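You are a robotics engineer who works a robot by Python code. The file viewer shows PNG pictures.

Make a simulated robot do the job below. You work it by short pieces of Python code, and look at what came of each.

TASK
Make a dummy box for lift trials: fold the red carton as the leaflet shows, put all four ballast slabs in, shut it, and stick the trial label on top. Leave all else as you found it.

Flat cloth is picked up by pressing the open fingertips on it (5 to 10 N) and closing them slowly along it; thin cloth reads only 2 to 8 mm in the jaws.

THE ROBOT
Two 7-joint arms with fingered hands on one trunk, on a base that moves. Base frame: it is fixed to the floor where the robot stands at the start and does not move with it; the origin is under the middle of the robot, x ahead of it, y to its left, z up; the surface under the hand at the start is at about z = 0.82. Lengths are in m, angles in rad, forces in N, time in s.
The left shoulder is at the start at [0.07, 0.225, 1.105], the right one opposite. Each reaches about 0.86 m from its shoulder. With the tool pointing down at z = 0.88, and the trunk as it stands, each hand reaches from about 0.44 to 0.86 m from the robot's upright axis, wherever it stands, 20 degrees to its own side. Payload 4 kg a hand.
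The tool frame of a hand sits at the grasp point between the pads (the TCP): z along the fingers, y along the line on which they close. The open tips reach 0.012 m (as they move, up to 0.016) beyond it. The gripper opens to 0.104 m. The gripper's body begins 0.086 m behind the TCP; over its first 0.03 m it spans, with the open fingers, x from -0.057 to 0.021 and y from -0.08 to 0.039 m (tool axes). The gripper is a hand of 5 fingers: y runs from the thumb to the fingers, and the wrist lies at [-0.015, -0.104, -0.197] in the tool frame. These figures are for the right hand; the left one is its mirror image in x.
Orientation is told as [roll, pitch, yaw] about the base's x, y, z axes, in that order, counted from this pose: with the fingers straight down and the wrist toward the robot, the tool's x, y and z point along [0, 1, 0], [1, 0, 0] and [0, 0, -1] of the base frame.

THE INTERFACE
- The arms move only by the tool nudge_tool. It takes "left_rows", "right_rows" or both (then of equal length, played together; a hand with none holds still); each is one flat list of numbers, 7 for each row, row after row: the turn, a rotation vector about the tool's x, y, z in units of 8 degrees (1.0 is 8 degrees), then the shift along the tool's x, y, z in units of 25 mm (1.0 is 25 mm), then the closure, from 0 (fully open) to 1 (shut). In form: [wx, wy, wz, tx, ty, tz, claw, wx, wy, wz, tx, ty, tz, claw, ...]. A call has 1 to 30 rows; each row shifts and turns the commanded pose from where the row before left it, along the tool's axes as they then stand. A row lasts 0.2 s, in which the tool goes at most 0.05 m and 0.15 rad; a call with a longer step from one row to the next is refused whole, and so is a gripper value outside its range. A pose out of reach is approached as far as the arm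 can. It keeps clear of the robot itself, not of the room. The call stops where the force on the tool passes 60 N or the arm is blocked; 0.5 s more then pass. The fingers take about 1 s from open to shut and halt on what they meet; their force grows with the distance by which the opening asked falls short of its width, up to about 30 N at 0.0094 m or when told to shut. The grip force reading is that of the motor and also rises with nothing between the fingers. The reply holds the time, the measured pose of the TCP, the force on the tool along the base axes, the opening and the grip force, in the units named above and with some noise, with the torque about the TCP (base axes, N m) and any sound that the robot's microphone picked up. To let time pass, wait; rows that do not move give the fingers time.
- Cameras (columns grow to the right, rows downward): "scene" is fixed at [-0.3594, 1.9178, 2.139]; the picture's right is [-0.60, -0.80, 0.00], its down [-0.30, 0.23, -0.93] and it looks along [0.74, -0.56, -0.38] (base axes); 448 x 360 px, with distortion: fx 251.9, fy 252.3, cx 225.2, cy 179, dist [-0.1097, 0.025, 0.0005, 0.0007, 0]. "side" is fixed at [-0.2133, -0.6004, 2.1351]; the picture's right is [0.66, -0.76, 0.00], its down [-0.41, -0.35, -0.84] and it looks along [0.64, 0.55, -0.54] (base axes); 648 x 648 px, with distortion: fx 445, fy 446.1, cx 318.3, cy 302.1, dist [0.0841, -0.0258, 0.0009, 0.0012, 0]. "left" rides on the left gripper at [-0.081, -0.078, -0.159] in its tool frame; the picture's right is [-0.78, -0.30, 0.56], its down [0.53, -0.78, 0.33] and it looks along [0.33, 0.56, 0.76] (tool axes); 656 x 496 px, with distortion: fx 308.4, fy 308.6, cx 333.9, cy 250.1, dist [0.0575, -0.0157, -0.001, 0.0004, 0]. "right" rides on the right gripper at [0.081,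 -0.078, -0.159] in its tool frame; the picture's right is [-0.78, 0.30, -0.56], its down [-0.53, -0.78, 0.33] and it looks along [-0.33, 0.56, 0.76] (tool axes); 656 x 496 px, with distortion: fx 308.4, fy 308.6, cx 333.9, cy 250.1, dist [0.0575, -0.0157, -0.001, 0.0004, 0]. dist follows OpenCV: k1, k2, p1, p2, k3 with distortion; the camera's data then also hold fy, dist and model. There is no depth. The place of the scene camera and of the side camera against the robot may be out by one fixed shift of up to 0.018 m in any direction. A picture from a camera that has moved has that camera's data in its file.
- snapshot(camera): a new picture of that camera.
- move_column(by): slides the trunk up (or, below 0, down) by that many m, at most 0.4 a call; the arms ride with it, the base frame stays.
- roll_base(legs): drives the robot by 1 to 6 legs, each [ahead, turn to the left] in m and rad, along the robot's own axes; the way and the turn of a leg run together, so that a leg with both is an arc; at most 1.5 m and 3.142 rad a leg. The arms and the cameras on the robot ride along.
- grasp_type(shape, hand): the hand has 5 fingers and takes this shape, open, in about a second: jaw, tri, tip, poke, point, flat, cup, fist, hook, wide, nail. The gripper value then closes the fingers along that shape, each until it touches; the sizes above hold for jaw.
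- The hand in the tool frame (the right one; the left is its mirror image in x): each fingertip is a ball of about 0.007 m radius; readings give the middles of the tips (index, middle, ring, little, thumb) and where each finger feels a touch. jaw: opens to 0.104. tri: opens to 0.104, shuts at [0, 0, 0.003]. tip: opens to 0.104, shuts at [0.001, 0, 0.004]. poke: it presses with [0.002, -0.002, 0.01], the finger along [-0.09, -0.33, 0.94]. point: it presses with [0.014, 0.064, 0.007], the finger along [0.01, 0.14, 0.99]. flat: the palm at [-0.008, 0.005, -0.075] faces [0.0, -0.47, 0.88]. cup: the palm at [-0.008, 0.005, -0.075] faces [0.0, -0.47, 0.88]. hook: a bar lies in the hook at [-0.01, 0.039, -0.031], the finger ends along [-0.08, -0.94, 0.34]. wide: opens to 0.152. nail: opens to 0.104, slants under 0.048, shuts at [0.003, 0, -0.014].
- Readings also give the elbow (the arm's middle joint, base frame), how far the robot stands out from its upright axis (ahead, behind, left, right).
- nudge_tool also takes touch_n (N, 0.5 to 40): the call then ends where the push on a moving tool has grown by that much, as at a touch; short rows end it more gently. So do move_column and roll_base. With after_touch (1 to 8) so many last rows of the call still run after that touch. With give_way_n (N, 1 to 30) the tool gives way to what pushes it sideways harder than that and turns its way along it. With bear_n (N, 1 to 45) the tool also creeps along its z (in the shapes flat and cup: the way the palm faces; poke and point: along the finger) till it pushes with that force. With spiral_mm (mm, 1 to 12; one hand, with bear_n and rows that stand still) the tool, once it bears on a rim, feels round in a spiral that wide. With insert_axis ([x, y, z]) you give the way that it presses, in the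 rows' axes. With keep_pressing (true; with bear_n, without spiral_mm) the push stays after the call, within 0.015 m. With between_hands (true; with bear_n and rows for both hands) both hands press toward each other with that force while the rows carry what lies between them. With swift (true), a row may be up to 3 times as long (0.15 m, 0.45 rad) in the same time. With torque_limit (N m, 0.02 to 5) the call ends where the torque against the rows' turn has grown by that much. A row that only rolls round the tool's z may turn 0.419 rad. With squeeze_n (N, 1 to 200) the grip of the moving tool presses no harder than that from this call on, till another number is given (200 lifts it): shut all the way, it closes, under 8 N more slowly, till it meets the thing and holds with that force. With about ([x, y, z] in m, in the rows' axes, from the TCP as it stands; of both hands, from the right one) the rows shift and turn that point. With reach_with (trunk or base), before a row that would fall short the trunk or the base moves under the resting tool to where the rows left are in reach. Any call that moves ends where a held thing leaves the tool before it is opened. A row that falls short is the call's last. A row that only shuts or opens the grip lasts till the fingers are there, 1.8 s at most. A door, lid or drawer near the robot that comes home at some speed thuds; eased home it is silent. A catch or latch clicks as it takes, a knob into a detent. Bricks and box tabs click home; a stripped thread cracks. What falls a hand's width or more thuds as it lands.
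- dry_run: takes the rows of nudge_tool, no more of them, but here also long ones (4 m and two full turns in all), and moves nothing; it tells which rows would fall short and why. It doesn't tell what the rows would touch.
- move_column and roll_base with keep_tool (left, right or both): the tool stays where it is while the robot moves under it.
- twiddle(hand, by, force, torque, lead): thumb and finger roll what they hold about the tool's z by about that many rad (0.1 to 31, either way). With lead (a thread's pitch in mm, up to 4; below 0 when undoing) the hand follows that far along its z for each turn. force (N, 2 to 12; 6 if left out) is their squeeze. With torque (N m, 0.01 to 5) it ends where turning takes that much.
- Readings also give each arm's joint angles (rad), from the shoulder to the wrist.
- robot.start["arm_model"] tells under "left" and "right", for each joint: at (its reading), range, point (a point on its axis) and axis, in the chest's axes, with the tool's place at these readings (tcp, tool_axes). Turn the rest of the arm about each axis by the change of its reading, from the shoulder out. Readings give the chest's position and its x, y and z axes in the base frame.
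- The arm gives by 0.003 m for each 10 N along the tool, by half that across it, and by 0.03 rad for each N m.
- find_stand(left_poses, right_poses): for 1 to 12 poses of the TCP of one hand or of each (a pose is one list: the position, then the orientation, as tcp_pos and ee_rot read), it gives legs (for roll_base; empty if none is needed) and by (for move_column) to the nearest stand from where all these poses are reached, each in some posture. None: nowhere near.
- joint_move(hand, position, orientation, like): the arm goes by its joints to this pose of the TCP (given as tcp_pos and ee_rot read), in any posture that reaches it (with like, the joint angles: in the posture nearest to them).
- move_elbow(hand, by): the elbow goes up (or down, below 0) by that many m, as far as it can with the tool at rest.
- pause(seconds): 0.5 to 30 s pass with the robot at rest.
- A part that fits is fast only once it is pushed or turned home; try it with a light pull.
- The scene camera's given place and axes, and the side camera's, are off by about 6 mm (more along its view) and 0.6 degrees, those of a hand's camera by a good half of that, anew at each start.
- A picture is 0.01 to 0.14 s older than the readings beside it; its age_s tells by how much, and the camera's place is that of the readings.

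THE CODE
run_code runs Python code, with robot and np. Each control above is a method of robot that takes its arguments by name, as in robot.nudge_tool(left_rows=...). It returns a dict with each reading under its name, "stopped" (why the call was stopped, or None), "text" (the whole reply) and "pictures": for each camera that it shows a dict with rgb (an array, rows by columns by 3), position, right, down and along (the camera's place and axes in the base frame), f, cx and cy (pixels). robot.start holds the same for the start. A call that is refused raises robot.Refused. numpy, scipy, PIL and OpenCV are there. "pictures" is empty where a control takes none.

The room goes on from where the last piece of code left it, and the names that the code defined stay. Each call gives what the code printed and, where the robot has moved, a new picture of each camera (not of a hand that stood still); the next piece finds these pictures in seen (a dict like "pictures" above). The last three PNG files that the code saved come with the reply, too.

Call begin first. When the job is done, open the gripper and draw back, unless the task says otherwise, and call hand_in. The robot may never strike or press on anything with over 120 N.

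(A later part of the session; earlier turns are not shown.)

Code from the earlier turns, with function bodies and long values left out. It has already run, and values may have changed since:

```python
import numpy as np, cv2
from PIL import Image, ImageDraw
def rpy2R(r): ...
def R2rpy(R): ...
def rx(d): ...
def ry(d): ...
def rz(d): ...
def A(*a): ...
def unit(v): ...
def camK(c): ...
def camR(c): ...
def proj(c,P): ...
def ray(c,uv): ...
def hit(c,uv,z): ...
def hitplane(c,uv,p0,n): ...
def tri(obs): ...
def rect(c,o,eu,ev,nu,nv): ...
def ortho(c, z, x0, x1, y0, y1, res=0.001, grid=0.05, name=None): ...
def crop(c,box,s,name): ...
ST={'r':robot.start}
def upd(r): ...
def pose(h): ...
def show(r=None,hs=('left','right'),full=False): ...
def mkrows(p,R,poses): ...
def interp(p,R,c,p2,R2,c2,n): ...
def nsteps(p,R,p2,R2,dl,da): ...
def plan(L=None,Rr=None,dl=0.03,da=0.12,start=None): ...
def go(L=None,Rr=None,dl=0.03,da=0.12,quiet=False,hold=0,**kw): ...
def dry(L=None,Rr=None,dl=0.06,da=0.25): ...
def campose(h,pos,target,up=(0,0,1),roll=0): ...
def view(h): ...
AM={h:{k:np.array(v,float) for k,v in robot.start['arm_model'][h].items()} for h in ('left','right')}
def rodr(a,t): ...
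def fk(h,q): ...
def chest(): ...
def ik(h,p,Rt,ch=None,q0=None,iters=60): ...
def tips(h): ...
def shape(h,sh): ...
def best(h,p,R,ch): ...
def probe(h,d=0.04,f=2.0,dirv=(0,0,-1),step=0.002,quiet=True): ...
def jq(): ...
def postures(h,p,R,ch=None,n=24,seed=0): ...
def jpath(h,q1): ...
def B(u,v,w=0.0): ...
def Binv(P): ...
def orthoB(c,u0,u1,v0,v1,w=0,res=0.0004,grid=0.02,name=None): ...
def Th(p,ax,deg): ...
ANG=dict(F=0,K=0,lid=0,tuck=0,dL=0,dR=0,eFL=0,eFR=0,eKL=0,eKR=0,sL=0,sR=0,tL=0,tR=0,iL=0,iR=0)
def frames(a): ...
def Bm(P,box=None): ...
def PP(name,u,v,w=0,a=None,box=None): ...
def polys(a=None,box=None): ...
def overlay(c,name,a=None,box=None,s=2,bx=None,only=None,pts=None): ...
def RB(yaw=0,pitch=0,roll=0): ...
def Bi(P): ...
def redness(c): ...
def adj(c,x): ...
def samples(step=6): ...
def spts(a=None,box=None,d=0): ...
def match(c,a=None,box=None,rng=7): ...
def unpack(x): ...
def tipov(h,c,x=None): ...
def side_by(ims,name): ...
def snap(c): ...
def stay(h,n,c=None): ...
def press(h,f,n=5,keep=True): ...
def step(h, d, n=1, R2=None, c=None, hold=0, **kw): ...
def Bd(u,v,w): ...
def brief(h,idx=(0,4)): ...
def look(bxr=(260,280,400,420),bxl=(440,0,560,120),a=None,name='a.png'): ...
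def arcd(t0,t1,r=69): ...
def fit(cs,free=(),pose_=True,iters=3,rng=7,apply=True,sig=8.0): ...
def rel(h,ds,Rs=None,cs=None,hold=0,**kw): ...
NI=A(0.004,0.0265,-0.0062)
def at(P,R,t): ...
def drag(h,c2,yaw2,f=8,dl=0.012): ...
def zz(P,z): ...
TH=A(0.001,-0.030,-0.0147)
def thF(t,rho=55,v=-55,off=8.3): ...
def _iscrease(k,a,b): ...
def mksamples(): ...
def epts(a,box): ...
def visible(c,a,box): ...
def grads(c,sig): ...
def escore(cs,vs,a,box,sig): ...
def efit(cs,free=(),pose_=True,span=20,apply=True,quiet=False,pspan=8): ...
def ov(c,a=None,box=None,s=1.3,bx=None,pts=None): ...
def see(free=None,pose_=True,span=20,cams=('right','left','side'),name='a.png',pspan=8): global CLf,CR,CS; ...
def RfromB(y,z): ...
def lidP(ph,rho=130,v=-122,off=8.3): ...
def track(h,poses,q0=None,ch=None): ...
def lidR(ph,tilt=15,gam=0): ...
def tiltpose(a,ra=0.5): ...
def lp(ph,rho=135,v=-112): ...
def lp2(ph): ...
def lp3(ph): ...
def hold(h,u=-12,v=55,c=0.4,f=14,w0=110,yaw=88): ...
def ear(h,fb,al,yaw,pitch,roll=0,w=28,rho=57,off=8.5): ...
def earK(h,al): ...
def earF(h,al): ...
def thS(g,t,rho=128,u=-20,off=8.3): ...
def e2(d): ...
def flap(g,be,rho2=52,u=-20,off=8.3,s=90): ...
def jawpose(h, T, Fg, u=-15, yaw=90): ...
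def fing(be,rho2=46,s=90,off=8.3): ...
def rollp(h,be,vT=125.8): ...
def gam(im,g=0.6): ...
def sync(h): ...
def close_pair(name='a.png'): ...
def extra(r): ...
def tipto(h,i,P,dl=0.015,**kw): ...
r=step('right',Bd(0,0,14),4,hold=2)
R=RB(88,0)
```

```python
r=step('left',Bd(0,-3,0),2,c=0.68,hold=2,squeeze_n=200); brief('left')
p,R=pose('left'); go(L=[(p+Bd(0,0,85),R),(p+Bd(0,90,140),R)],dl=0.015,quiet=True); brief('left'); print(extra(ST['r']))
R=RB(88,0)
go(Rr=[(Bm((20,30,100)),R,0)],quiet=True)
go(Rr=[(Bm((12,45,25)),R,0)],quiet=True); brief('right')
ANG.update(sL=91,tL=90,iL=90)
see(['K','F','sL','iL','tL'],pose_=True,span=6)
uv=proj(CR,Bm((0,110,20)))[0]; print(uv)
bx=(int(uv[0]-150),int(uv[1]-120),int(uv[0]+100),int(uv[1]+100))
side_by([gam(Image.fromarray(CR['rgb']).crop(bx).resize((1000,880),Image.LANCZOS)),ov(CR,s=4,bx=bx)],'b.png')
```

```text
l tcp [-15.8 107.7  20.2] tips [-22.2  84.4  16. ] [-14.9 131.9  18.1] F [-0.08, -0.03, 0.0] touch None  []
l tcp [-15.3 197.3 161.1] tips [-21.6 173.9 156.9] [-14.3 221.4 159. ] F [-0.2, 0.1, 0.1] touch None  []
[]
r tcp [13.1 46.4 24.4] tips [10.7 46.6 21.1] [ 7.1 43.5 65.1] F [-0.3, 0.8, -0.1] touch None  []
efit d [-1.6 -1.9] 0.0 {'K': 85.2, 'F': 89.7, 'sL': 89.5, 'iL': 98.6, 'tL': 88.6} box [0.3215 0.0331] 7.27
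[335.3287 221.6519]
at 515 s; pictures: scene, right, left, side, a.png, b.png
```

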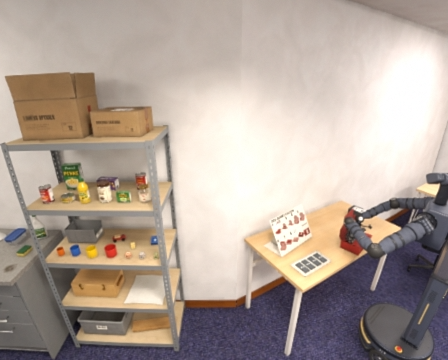

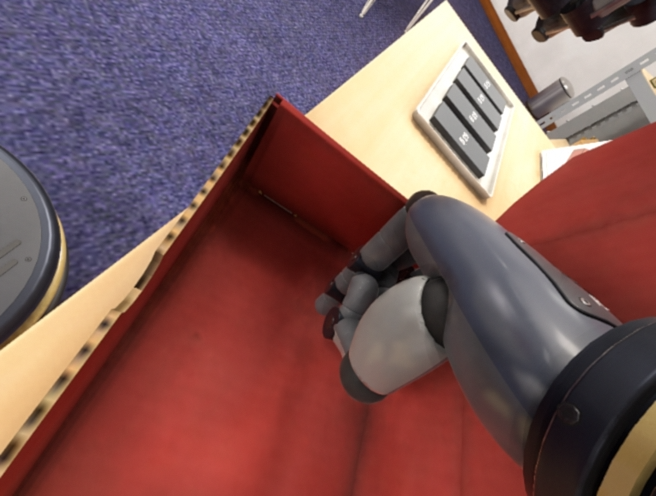

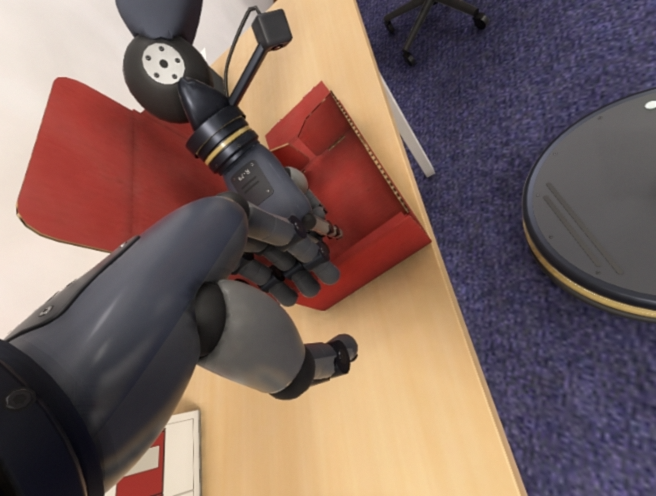

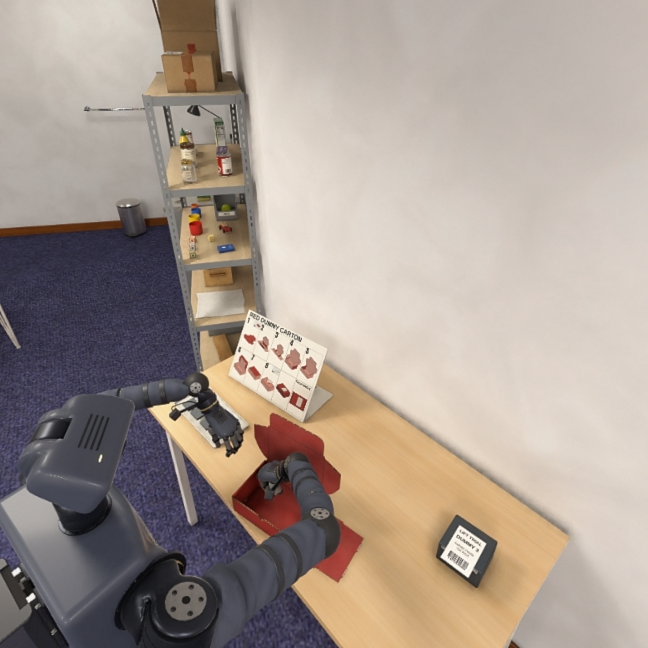

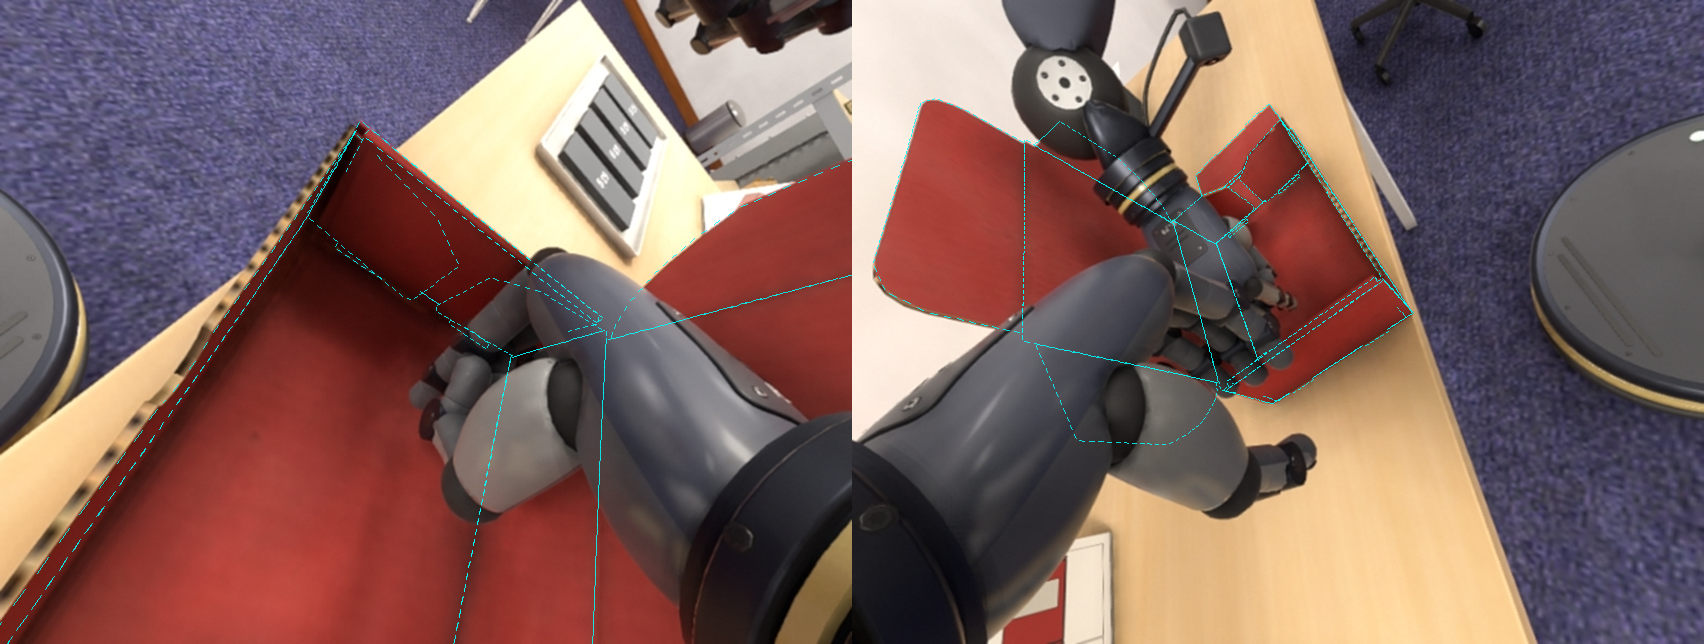

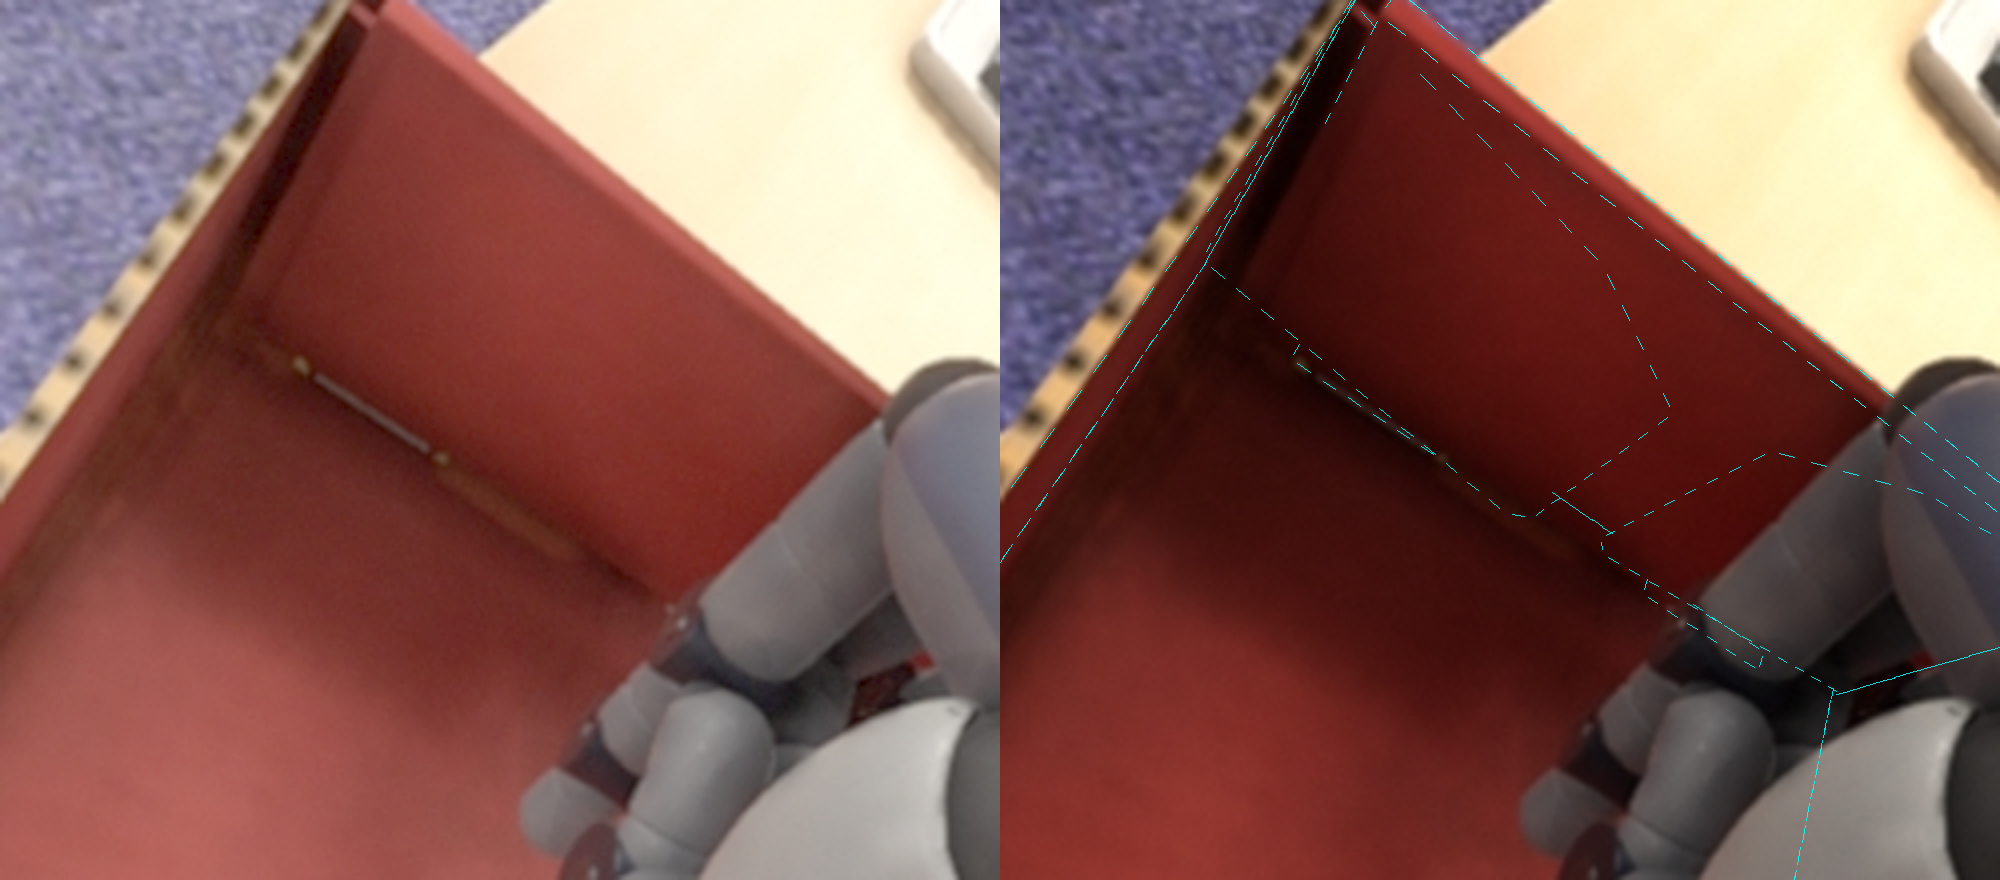

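```python
LOG=[]
_upd0=upd
def upd(r):
    if isinstance(r,dict) and 'text' in r:
        ex=[l for l in extra(r) if l.strip() and not l.startswith('stopped')]
        if ex: LOG.append((r.get('time'),ex)); print('   >>',r.get('time'),ex)
    return _upd0(r)
print([k for k in ST['r'].keys()])
R=RB(75,-15)
go(Rr=[(Bm((5,45,110)),RB(88,0),0),(at(Bm((-10,105,100)),R,A(0.003,0.001,0.003)),R,0)],quiet=True)
tipto('right',0,(-10,110,86),dl=0.005); brief('right',(0,))
r=probe('right',0.015,2.0); brief('right',(0,))
for i in range(9):
    r=step('right',Bd(0,0,-1.5),1,hold=2); brief('right',(0,))
    if r['right_mean force'][2]>20 or LOG: break
see()
```

```text
['stopped', 'text', 'time', 'left_tcp_pos', 'left_ee_rot', 'left_force', 'left_ft_torque', 'left_width', 'left_grip_force', 'left_shape', 'left_fingertips', 'left_joint angles', 'left_elbow', 'right_tcp_pos', 'right_ee_rot', 'right_force', 'right_ft_torque', 'right_width', 'right_grip_force', 'right_shape', 'right_fingertips', 'right_joint angles', 'right_elbow', "right joints allow a turn about the tool's z of", 'trunk travel left (down, up)', 'robot x, y, heading', 'stands out', 'chest position', 'chest axes', 'pictures']
r tcp [ -8.3 108.5  89.3] tips [-10.3 110.   86.1] F [-0.1, -0.2, 0.1] touch None  []
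r tcp [ -8.9 107.9  80.3] tips [-11.7 109.9  77.1] F [0.7, 0.7, 1.1] touch [[0.0028, 0.0008, 0.01], None, None, None, None] stopped in row 7 (right hand): the force on the tool changed by as much as was asked; the commanded pose now lies on the row's line, as far along as the tool got []
r tcp [ -8.9 107.3  80.6] tips [-10.4 109.5  78.5] F [-0.51, 0.28, 2.18] touch [[0.0007, 0.0015, 0.0105], None, None, None, None]  []
r tcp [ -8.8 107.6  80.5] tips [ -9.9 109.4  77.6] F [-0.36, -0.51, 4.64] touch [[-0.0002, 0.0024, 0.0111], None, None, None, None]  []
r tcp [ -7.8 108.2  80.1] tips [ -8.9 110.1  77.2] F [0.07, -0.35, 7.42] touch [[-0.0007, 0.0018, 0.0107], None, None, None, None]  []
r tcp [ -7.8 108.1  80. ] tips [ -9.  110.   77.1] F [-0.56, -1.05, 9.5] touch [[0.0, 0.0016, 0.0098], None, None, None, None]  []
r tcp [ -7.8 108.2  79.8] tips [ -8.9 110.1  76.9] F [-1.06, -1.63, 11.37] touch [[0.001, 0.0022, 0.0106], None, None, None, None]  []
r tcp [ -8.  107.2  79.3] tips [ -9.5 109.9  76.9] F [-0.9, -1.96, 13.62] touch [[0.0019, 0.0035, 0.0105], None, None, None, None]  []
r tcp [ -8.4 107.5  79.4] tips [ -9.5 110.   76.7] F [-1.84, -1.83, 14.97] touch [[0.0026, 0.0048, 0.0113], None, None, None, None]  []
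   >> 525.4 ['heard: click, click']
r tcp [ -7.  107.1  80. ] tips [ -8.3 109.9  76.2] F [-0.71, -1.44, 17.77] touch [[0.0036, 0.0039, 0.0119], None, None, None, None]  ['heard: click, click']
at 525 s; pictures: scene, right, side, a.png
```

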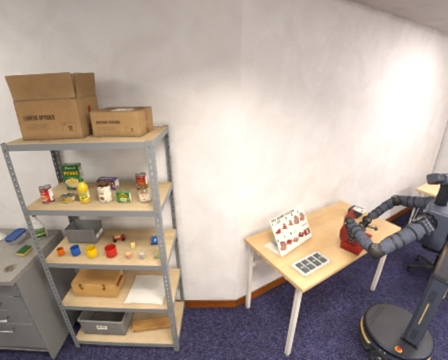

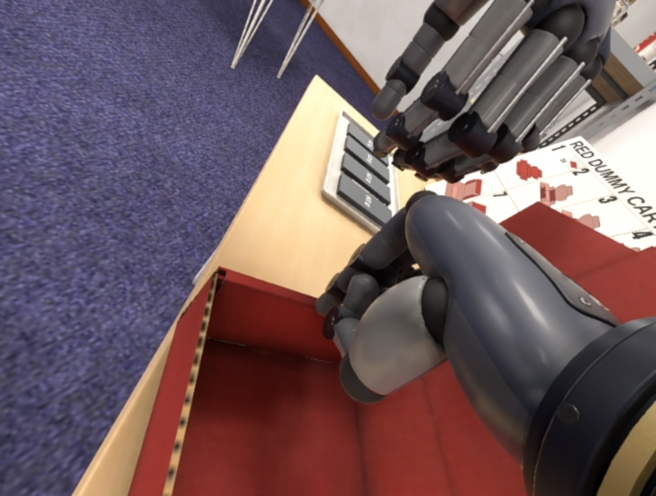

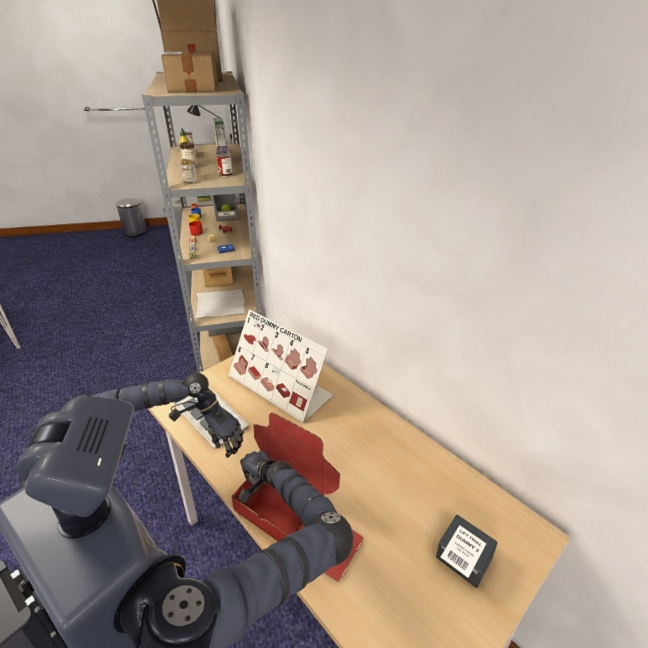

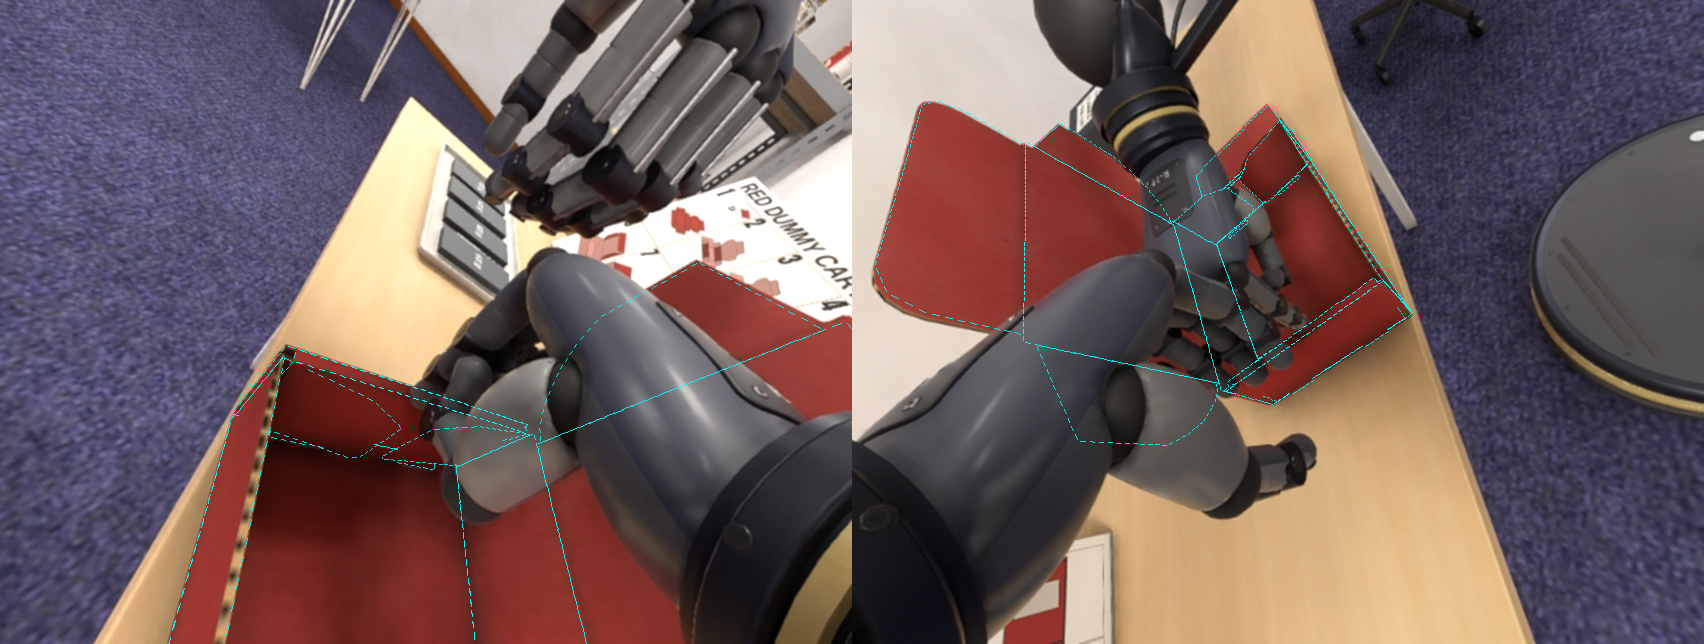

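```python
see(['K'],pose_=False,span=5)
for i in range(2):
    r=step('right',Bd(0,0,-1.5),1,hold=3); brief('right',(0,))
see(['K'],pose_=False,span=5)
r=step('right',Bd(0,0,30),8,hold=2); brief('right',(0,))
go(Rr=[(Bm((-10,20,115)),RB(80,-15),0)],quiet=True)
see(['K','F','sL'],pose_=True,span=5)
uv=proj(CR,Bm((0,110,20)))[0]; print(uv)
bx=(int(uv[0]-150),int(uv[1]-120),int(uv[0]+100),int(uv[1]+100))
gam(Image.fromarray(CR['rgb']).crop(bx).resize((1000,880),Image.LANCZOS)).save('b.png')
```

```text
efit d [0. 0.] 0.0 {'K': 85.1} box [0.3215 0.0331] 7.27
r tcp [ -7.1 107.3  79.6] tips [ -8.4 110.1  75.8] F [-0.92, -1.31, 20.34] touch [[0.0039, 0.0036, 0.0104], None, None, None, None]  []
r tcp [ -7.2 107.5  79.6] tips [ -8.5 110.2  75.8] F [-1.8, -1.85, 21.8] touch [[0.0032, 0.0039, 0.0096], None, None, None, None]  []
efit d [0. 0.] 0.0 {'K': 84.2} box [0.3215 0.0331] 7.27
r tcp [ -8.5 107.8  94.6] tips [ -9.8 110.6  90.8] F [0.17, -0.13, 0.01] touch None  []
efit d [0.6 0.6] -0.23 {'K': 85.5, 'F': 89.9, 'sL': 90.4} box [0.3221 0.0338] 7.05
[282.9175 271.0362]
at 531 s; pictures: scene, right, side, a.png, b.png
```

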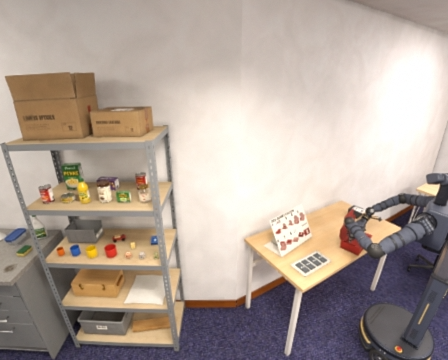

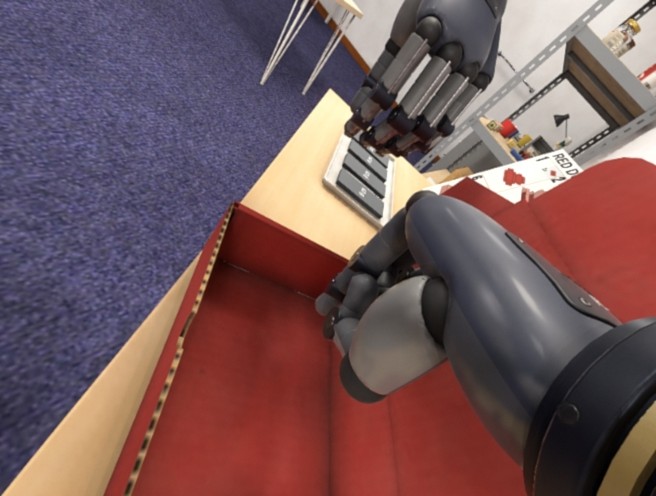

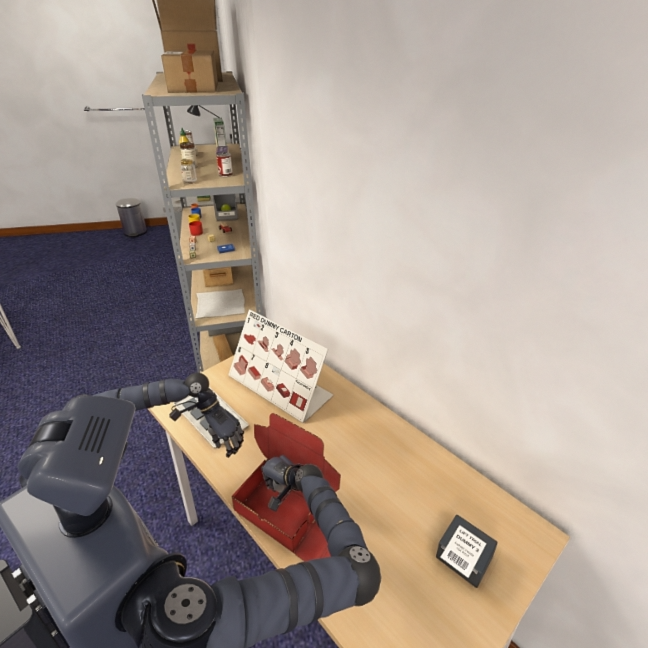

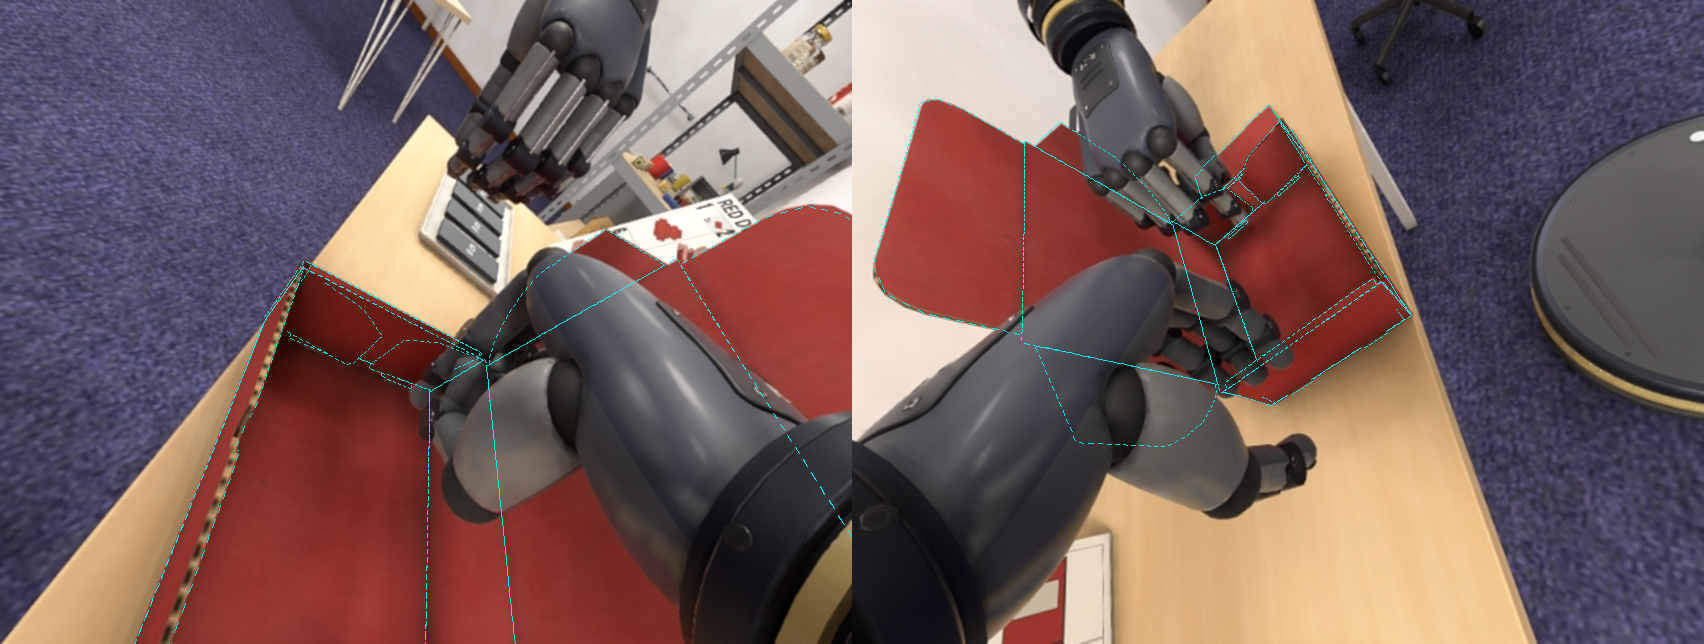

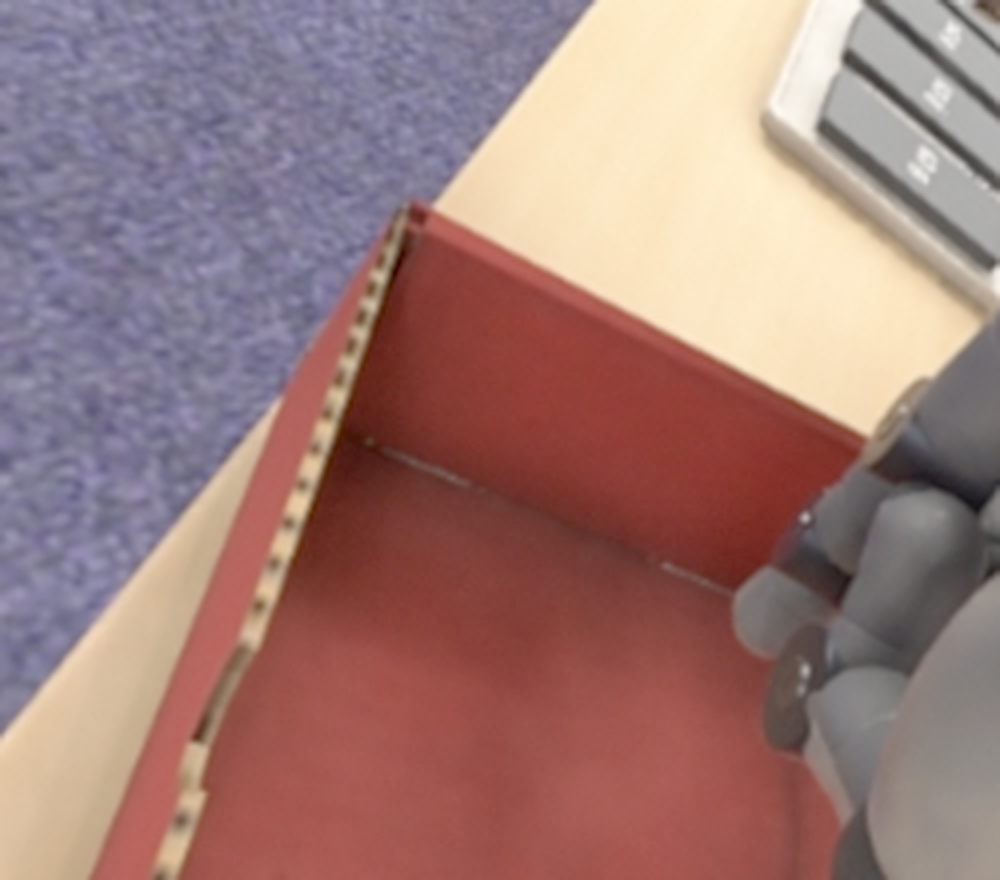

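```python
LOG.clear()
R=RB(75,-15)
go(Rr=[(at(Bm((-10,105,100)),R,A(0.003,0.001,0.003)),R,0)],quiet=True)
tipto('right',0,(-10,110,85),dl=0.005); brief('right',(0,))
r=probe('right',0.015,2.0); brief('right',(0,))
for i in range(7):
    r=step('right',Bd(0,0,-2),1,hold=2); brief('right',(0,))
    if r['right_mean force'][2]>19 or LOG: break
r=step('right',Bd(0,0,35),8,hold=2); brief('right',(0,)); print(LOG)
```

```text
r tcp [ -6.9 108.4  89.3] tips [ -8.3 111.1  85.5] F [-0.1, 0.0, -0.4] touch None  []
r tcp [ -8.  108.3  80.1] tips [-11.2 108.4  77.8] F [0.0, -0.1, 0.1] touch [[0.0028, 0.0003, 0.0087], None, None, None, None] stopped in row 8 (right hand): the force on the tool changed by as much as was asked; the commanded pose now lies on the row's line, as far along as the tool got []
r tcp [ -8.4 108.   80.2] tips [-10.6 109.7  77.1] F [-1.06, -1.5, 3.43] touch [[0.0047, 0.0022, 0.0102], None, None, None, None]  []
r tcp [ -8.3 108.1  79.7] tips [-10.5 109.8  76.6] F [-0.96, -1.57, 6.52] touch [[0.0039, 0.0019, 0.01], None, None, None, None]  []
r tcp [ -8.5 108.9  80.2] tips [ -9.6 110.8  77.6] F [-1.58, -1.76, 9.03] touch [[0.0033, 0.0042, 0.0115], None, None, None, None]  []
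r tcp [ -7.3 108.6  79. ] tips [ -9.3 109.2  75.9] F [-0.72, -1.63, 12.13] touch [[0.0038, 0.0027, 0.0105], None, None, None, None]  []
r tcp [ -7.7 108.8  78.6] tips [ -8.7 110.9  76.5] F [-0.54, -1.72, 15.45] touch [[0.0041, 0.0044, 0.0114], None, None, None, None]  []
r tcp [ -7.7 109.   78.6] tips [ -8.7 111.1  76.5] F [-1.65, -1.3, 18.72] touch [[0.0038, 0.0038, 0.0109], None, None, None, None]  []
r tcp [ -8.  110.1  79.3] tips [ -9.1 112.3  77.2] F [-2.38, -1.19, 21.88] touch [[0.0045, 0.0045, 0.0102], None, None, None, None]  []
r tcp [ -7.8 109.8 101.7] tips [ -8.8 111.9  99.6] F [-0.37, -0.06, 0.18] touch None  []
[]
at 543 s; pictures: scene, right, side
```

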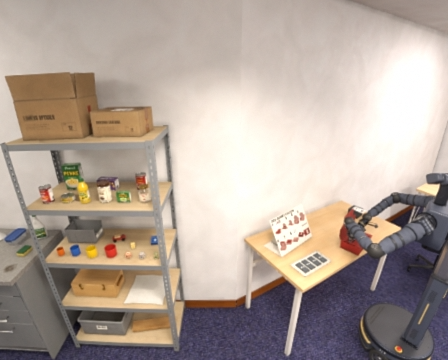

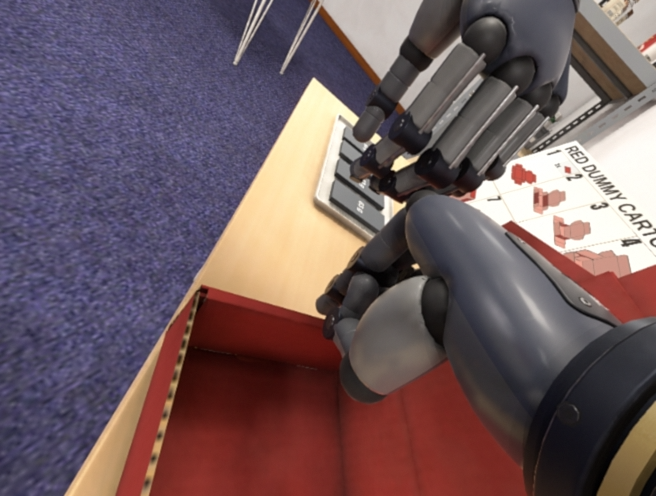

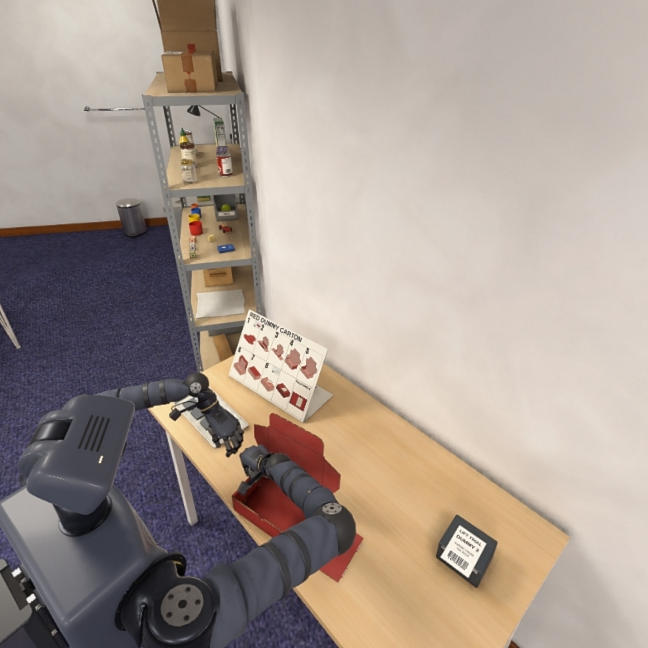

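```python
ANG.update(sL=90.3,tL=90,iL=90,eFL=90,eKL=90)
print(TH,NI)
Rr_=RB(88,-30)
go(Rr=[(Bm((-20,40,150)),RB(80,-15),0),(Bm((-30,-150,160)),Rr_,0),(at(Bm((-25,-300,70)),Rr_,TH),Rr_,0)],quiet=True); brief('right')
shape('right','nail'); r=upd(robot.nudge_tool(right_rows=stay('right',3,0.56))); brief('right')
RL=RB(0,0)
dry(L=[(Bm((-70,120,160)),RB(-45,0),0.6),(Bm((-77,20,120)),RL,0.6),(Bm((-77,20,44)),RL,0.6)])
go(L=[(Bm((-70,120,160)),RB(-45,0),0.6),(Bm((-77,20,110)),RL,0.6)],quiet=True); brief('left'); jq()
see(['K','F'],pose_=True,span=5)
```

```text
[ 0.001  -0.03   -0.0147] [ 0.004   0.0265 -0.0062]
r tcp [ -21.8 -267.8   69.5] tips [ -23.3 -265.4   67.9] [ -28.5 -290.8  103.1] F [-0.6, -0.2, 0.2] touch None  []
right nail [[0.0003, 0.0554, 0.004], [-0.0086, -0.0041, -0.0474], [-0.0251, -0.0072, -0.0552], [-0.0356, -0.009, -0.062], [0.0004, -0.0552, 0.0023]] 0.0926
r tcp [ -21.8 -267.7   69.8] tips [ -21.8 -249.1   96.1] [ -23.8 -300.2   67.2] F [-0.09, -0.05, 0.13] touch None  []
10 rows: left hand would fall short: row 5, 6, 7, 8, 9, 10 (row 5: joint 5, 7 at its end (1 is at the shoulder); short by 0.004 m and 0.035 rad; another posture of the arm reaches the last pose; with reach_with the robot looks for a place from which the rows are in reach)
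left fingertips at the last pose, as now bent (base frame): [[0.266, 0.041, 0.862], [0.264, 0.058, 0.862], [0.263, 0.075, 0.865], [0.263, 0.089, 0.878], [0.218, 0.041, 0.863]]
   >> 551.0 ['left hand out of reach, approached as far as the arm can: row 9 (row 9: joint 5, 7 at its end (1 is at the shoulder); short by 0.009 m and 0.052 rad)']
l tcp [-70.9  99.2 150.3] tips [-52.   78.6 145.3] [-94.  115.8 147.5] F [0.4, 0.4, -0.2] touch None  ['left hand out of reach, approached as far as the arm can: row 9 (row 9: joint 5, 7 at its end (1 is at the shoulder); short by 0.009 m and 0.052 rad)']
left [0.051, 0.122, -0.213, 2.283, -2.864, 1.66, 3.019] elbow [-0.0779, 0.2609, 0.9759]
right [0.88, 0.745, -1.244, 0.881, 2.499, -1.382, -1.969] elbow [0.0843, -0.4366, 1.145]
chest [-0.185, -0.0006, 1.3041] [-0.1799, 0.0018, -0.002]
efit d [-0.9  0.3] -0.32 {'K': 84.8, 'F': 89.8} box [0.3211 0.034 ] 6.73
at 551 s; pictures: scene, right, left, side, a.png
```

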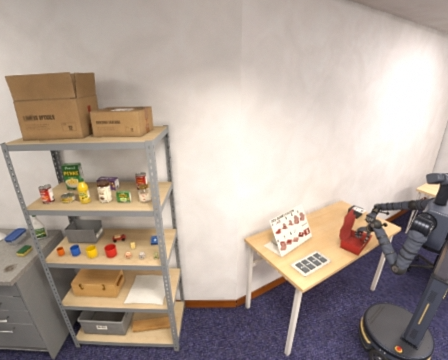

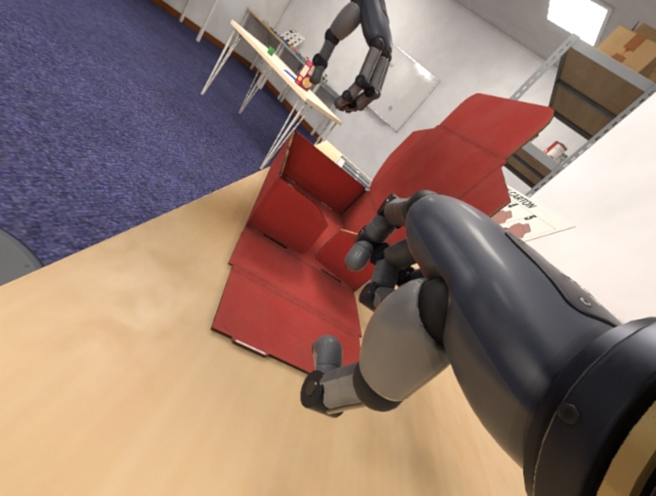

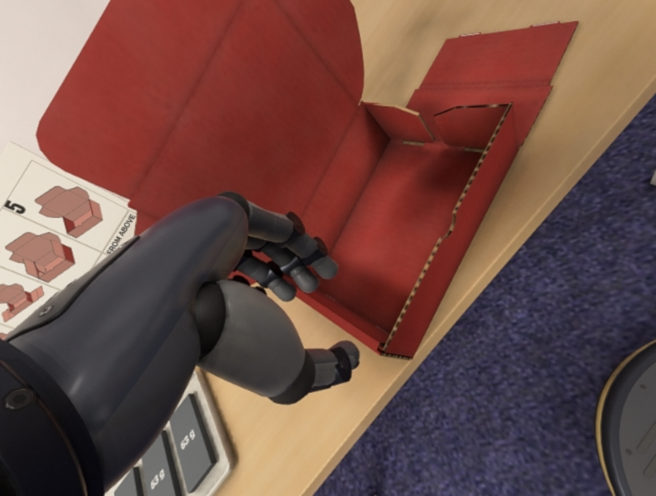

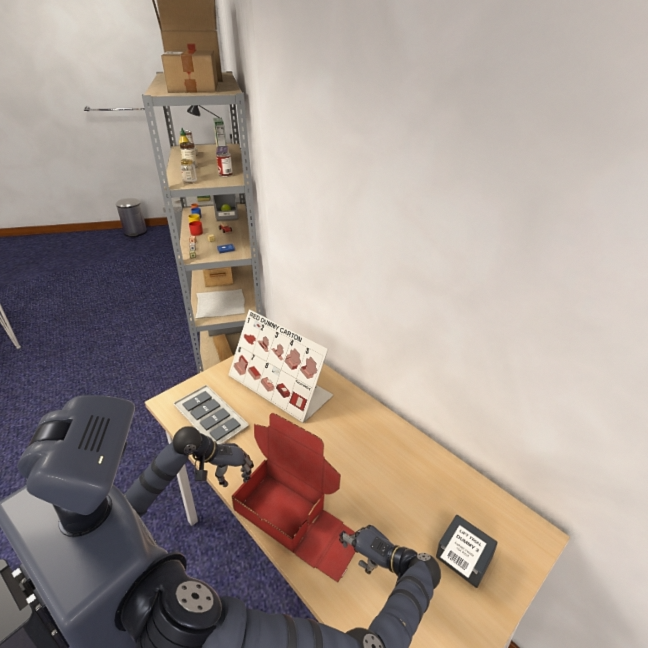

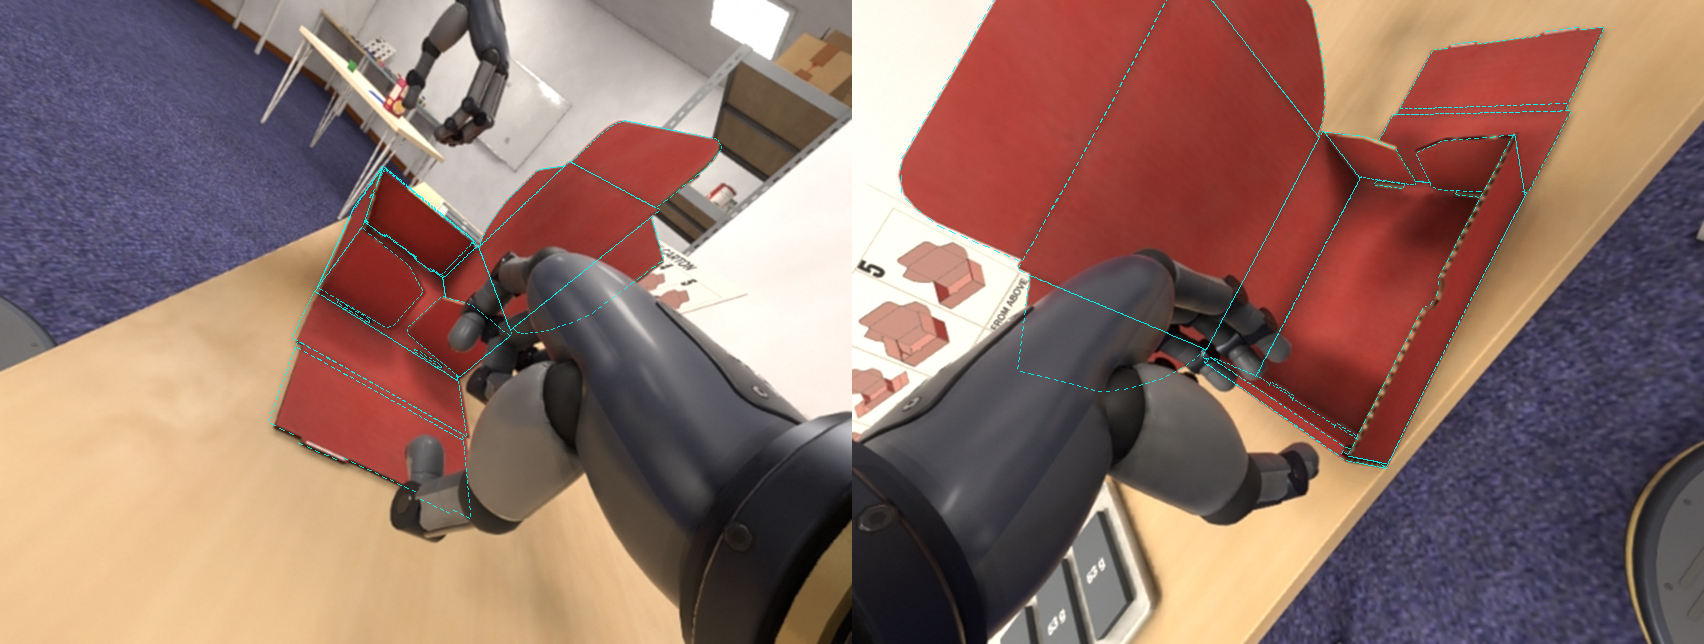

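```python
print(np.round(AM['left']['range'],2).T, np.round(AM['right']['range'],2).T)
def sols(h,p,R,n=40,ch=None,seed=0):
    rng=np.random.default_rng(seed); lo,hi=AM[h]['range'].T; out=[]
    for i in range(n):
        q,err,mg,el=ik(h,p,R,ch=ch,q0=lo+(hi-lo)*rng.uniform(0.1,0.9,7),iters=50)
        if err<0.002: out.append((mg,q,el))
    out.sort(key=lambda x:-x[0]); return out
for mg,q,el in sols('left',Bm((-77,20,44)),RB(0,0),16)[:10]: print(round(mg,2),np.round(q,2),np.round(el,2))
```

```text
[[-1.15 -0.4  -2.57  0.03 -2.86 -2.01 -3.  ]
 [ 2.97  2.57  2.57  2.51  2.86  2.01  3.  ]] [[-1.15 -0.4  -2.57  0.03 -2.86 -2.01 -3.  ]
 [ 2.97  2.57  2.57  2.51  2.86  2.01  3.  ]]
(h, poses, q0=None, ch=None)
0.2 [ 1.37  0.29 -2.2   1.96 -2.67  1.38 -0.94] [0.2  0.3  1.23]
0.18 [ 1.34  0.31 -2.17  1.96 -2.68  1.39 -0.97] [0.19 0.31 1.22]
0.18 [ 1.34  0.31 -2.16  1.96 -2.68  1.39 -0.97] [0.19 0.31 1.22]
0.15 [-0.03  0.   -0.6   1.96  2.72  1.42 -2.48] [-0.11  0.21  0.97]
0.15 [-0.03  0.   -0.6   1.96  2.72  1.42 -2.48] [-0.11  0.21  0.97]
0.15 [ 1.27  0.35 -2.09  1.96 -2.72  1.42 -1.04] [0.18 0.32 1.2 ]
at 551 s; pictures: none, as the robot has not moved
```

```python
def flipq(q):
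    q=np.array(q,float); w=lambda a:(a+np.pi)%(2*np.pi)-np.pi
    return np.r_[q[:4],w(q[4]+np.pi),-q[5],w(q[6]+np.pi)]
q0=flipq([-0.03,0.,-0.6,1.96,2.72,1.42,-2.48])
track('left',[(Bm((-77,60,170)),RB(0,0)),(Bm((-77,20,44)),RB(0,0)),(Bm((-40,20,74)),RB(0,12)),(Bm((-12,55,15)),RB(-88,0))],q0)
print()
path=[(at(thS(-1,t),Rr_,TH),Rr_) for t in (5,45,90)]+[rollp('right',b)[:2] for b in (60,120,180)]
track('right',path,None); print()
track('right',path,flipq(ST['r']['right_joint angles']));
```

```text
[ 0.14  0.03 -0.55  2.28 -0.31 -1.85  0.52] err 0.000 margin 0.16 [-0.05  0.22  0.98] cam [ 0.17  -0.005  1.151] wrist z 1.189
[ 0.08  0.15 -0.75  1.96 -0.32 -1.5   0.85] err 0.000 margin 0.51 [-0.07  0.26  0.98] cam [ 0.174 -0.045  1.025] wrist z 1.063
[ 0.38  0.19 -0.75  1.84  0.07 -1.71  0.88] err 0.000 margin 0.30 [0.02 0.27 1.01] cam [ 0.246 -0.036  1.068] wrist z 1.111
[ 0.63  0.56 -0.99  1.49  1.29 -1.01 -0.85] err 0.000 margin 0.96 [0.06 0.39 1.08] cam [0.211 0.152 0.996] wrist z 1.034

[ 0.73  0.54 -1.01  0.74  2.26 -1.37 -2.  ] err 0.000 margin 0.60 [ 0.09 -0.38  1.09] cam [ 0.26  -0.333  0.926] wrist z 0.946
[ 0.75  0.69 -1.01  1.16  2.25 -1.22 -1.71] err 0.000 margin 0.61 [ 0.07 -0.42  1.12] cam [ 0.257 -0.301  1.008] wrist z 1.028
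[ 0.8   0.65 -1.07  1.39  2.17 -1.03 -1.47] err 0.000 margin 0.69 [ 0.09 -0.41  1.12] cam [ 0.246 -0.214  1.051] wrist z 1.071
[ 0.61  0.38 -0.71  0.83  2.29 -1.48 -1.92] err 0.000 margin 0.53 [ 0.08 -0.33  1.06] cam [ 0.258 -0.253  0.936] wrist z 0.939
[ 0.76  0.53 -1.05  1.29  1.8  -1.08 -1.36] err 0.000 margin 0.93 [ 0.09 -0.38  1.1 ] cam [ 0.251 -0.188  1.01 ] wrist z 1.040
[ 0.91  0.5  -1.29  1.35  1.46 -1.08 -1.02] err 0.000 margin 0.90 [ 0.12 -0.37  1.13] cam [ 0.246 -0.146  1.018] wrist z 1.059

[ 0.81  0.58 -1.26  0.74 -0.66  1.31  1.08] err 0.000 margin 0.70 [ 0.1  -0.39  1.11] cam [ 0.26  -0.333  0.926] wrist z 0.946
[ 0.88  0.74 -1.27  1.16 -0.68  1.14  1.34] err 0.000 margin 0.87 [ 0.09 -0.43  1.15] cam [ 0.257 -0.301  1.008] wrist z 1.028
[ 0.95  0.7  -1.33  1.39 -0.76  0.93  1.56] err 0.000 margin 1.08 [ 0.1  -0.42  1.15] cam [ 0.246 -0.214  1.051] wrist z 1.071
[ 0.75  0.47 -1.14  0.83 -0.47  1.38  1.09] err 0.000 margin 0.63 [ 0.1  -0.36  1.09] cam [ 0.258 -0.253  0.936] wrist z 0.939
[ 1.03  0.6  -1.54  1.29 -0.94  0.85  1.65] err 0.000 margin 1.00 [ 0.13 -0.39  1.16] cam [ 0.251 -0.188  1.01 ] wrist z 1.040
[ 1.25  0.5  -1.85  1.35 -1.27  0.77  2.09] err 0.000 margin 0.72 [ 0.17 -0.37  1.2 ] cam [ 0.246 -0.146  1.018] wrist z 1.059
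at 551 s; pictures: none, as the robot has not moved
```

```python
def reflip(h,p,R,like=None):
    q=flipq(ST['r'][h+'_joint angles']) if like is None else like
    q,e,m,el=ik(h,p,R,q0=q); print('target q',np.round(q,2),round(e,4),round(m,2))
    r=upd(robot.joint_move(hand=h,position=[float(x) for x in p],orientation=[float(x) for x in R2rpy(R)],like=[float(x) for x in q])); jq(); return r
pS=Bm((-20,280,250)); RS=RB(-45,-40)
track('left',[(Bm((-50,200,200)),RB(-60,-15)),(pS,RS)])
go(L=[(Bm((-50,200,200)),RB(-60,-15),0.6),(pS,RS,0.6)],quiet=True); brief('left'); jq()
r=reflip('left',pS,RS); brief('left')
```

```text
[ 0.02  0.52  0.19  2.17 -1.93  1.46  2.54] err 0.000 margin 0.35 [-0.09  0.39  1.02] cam [0.113 0.272 1.156] wrist z 1.186
[-0.14  0.39  0.58  2.1  -1.63  1.22  2.31] err 0.000 margin 0.42 [-0.14  0.36  1.  ] cam [0.091 0.346 1.144] wrist z 1.156
l tcp [-18.4 279.  249.2] tips [ -5.6 257.6 263. ] [-32.2 293.3 228.8] F [-0.5, -0.4, -1.3] touch None  []
left [-0.037, 0.255, 0.658, 2.093, -1.714, 1.398, 2.285] elbow [-0.108, 0.3182, 0.9866]
right [0.88, 0.747, -1.244, 0.885, 2.499, -1.382, -1.967] elbow [0.0843, -0.4366, 1.145]
chest [-0.185, -0.0007, 1.3041] [-0.1799, 0.0018, -0.002]
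target q [-0.04  0.26  0.66  2.1   1.42 -1.4  -0.85] 0.0 0.42
left [-0.461, 0.867, 0.422, 2.1, 1.861, -0.646, -0.908] elbow [-0.1916, 0.4832, 1.111]
right [0.88, 0.749, -1.244, 0.887, 2.499, -1.382, -1.965] elbow [0.0881, -0.4354, 1.1462]
chest [-0.1842, -0.0005, 1.3037] [-0.1799, 0.0018, -0.002]
l tcp [-20.  279.7 249.8] tips [ -7.  258.5 263.7] [-34.  293.8 229.3] F [-0.8, 0.6, 0.7] touch None  []
at 559 s; pictures: scene, left, side
```

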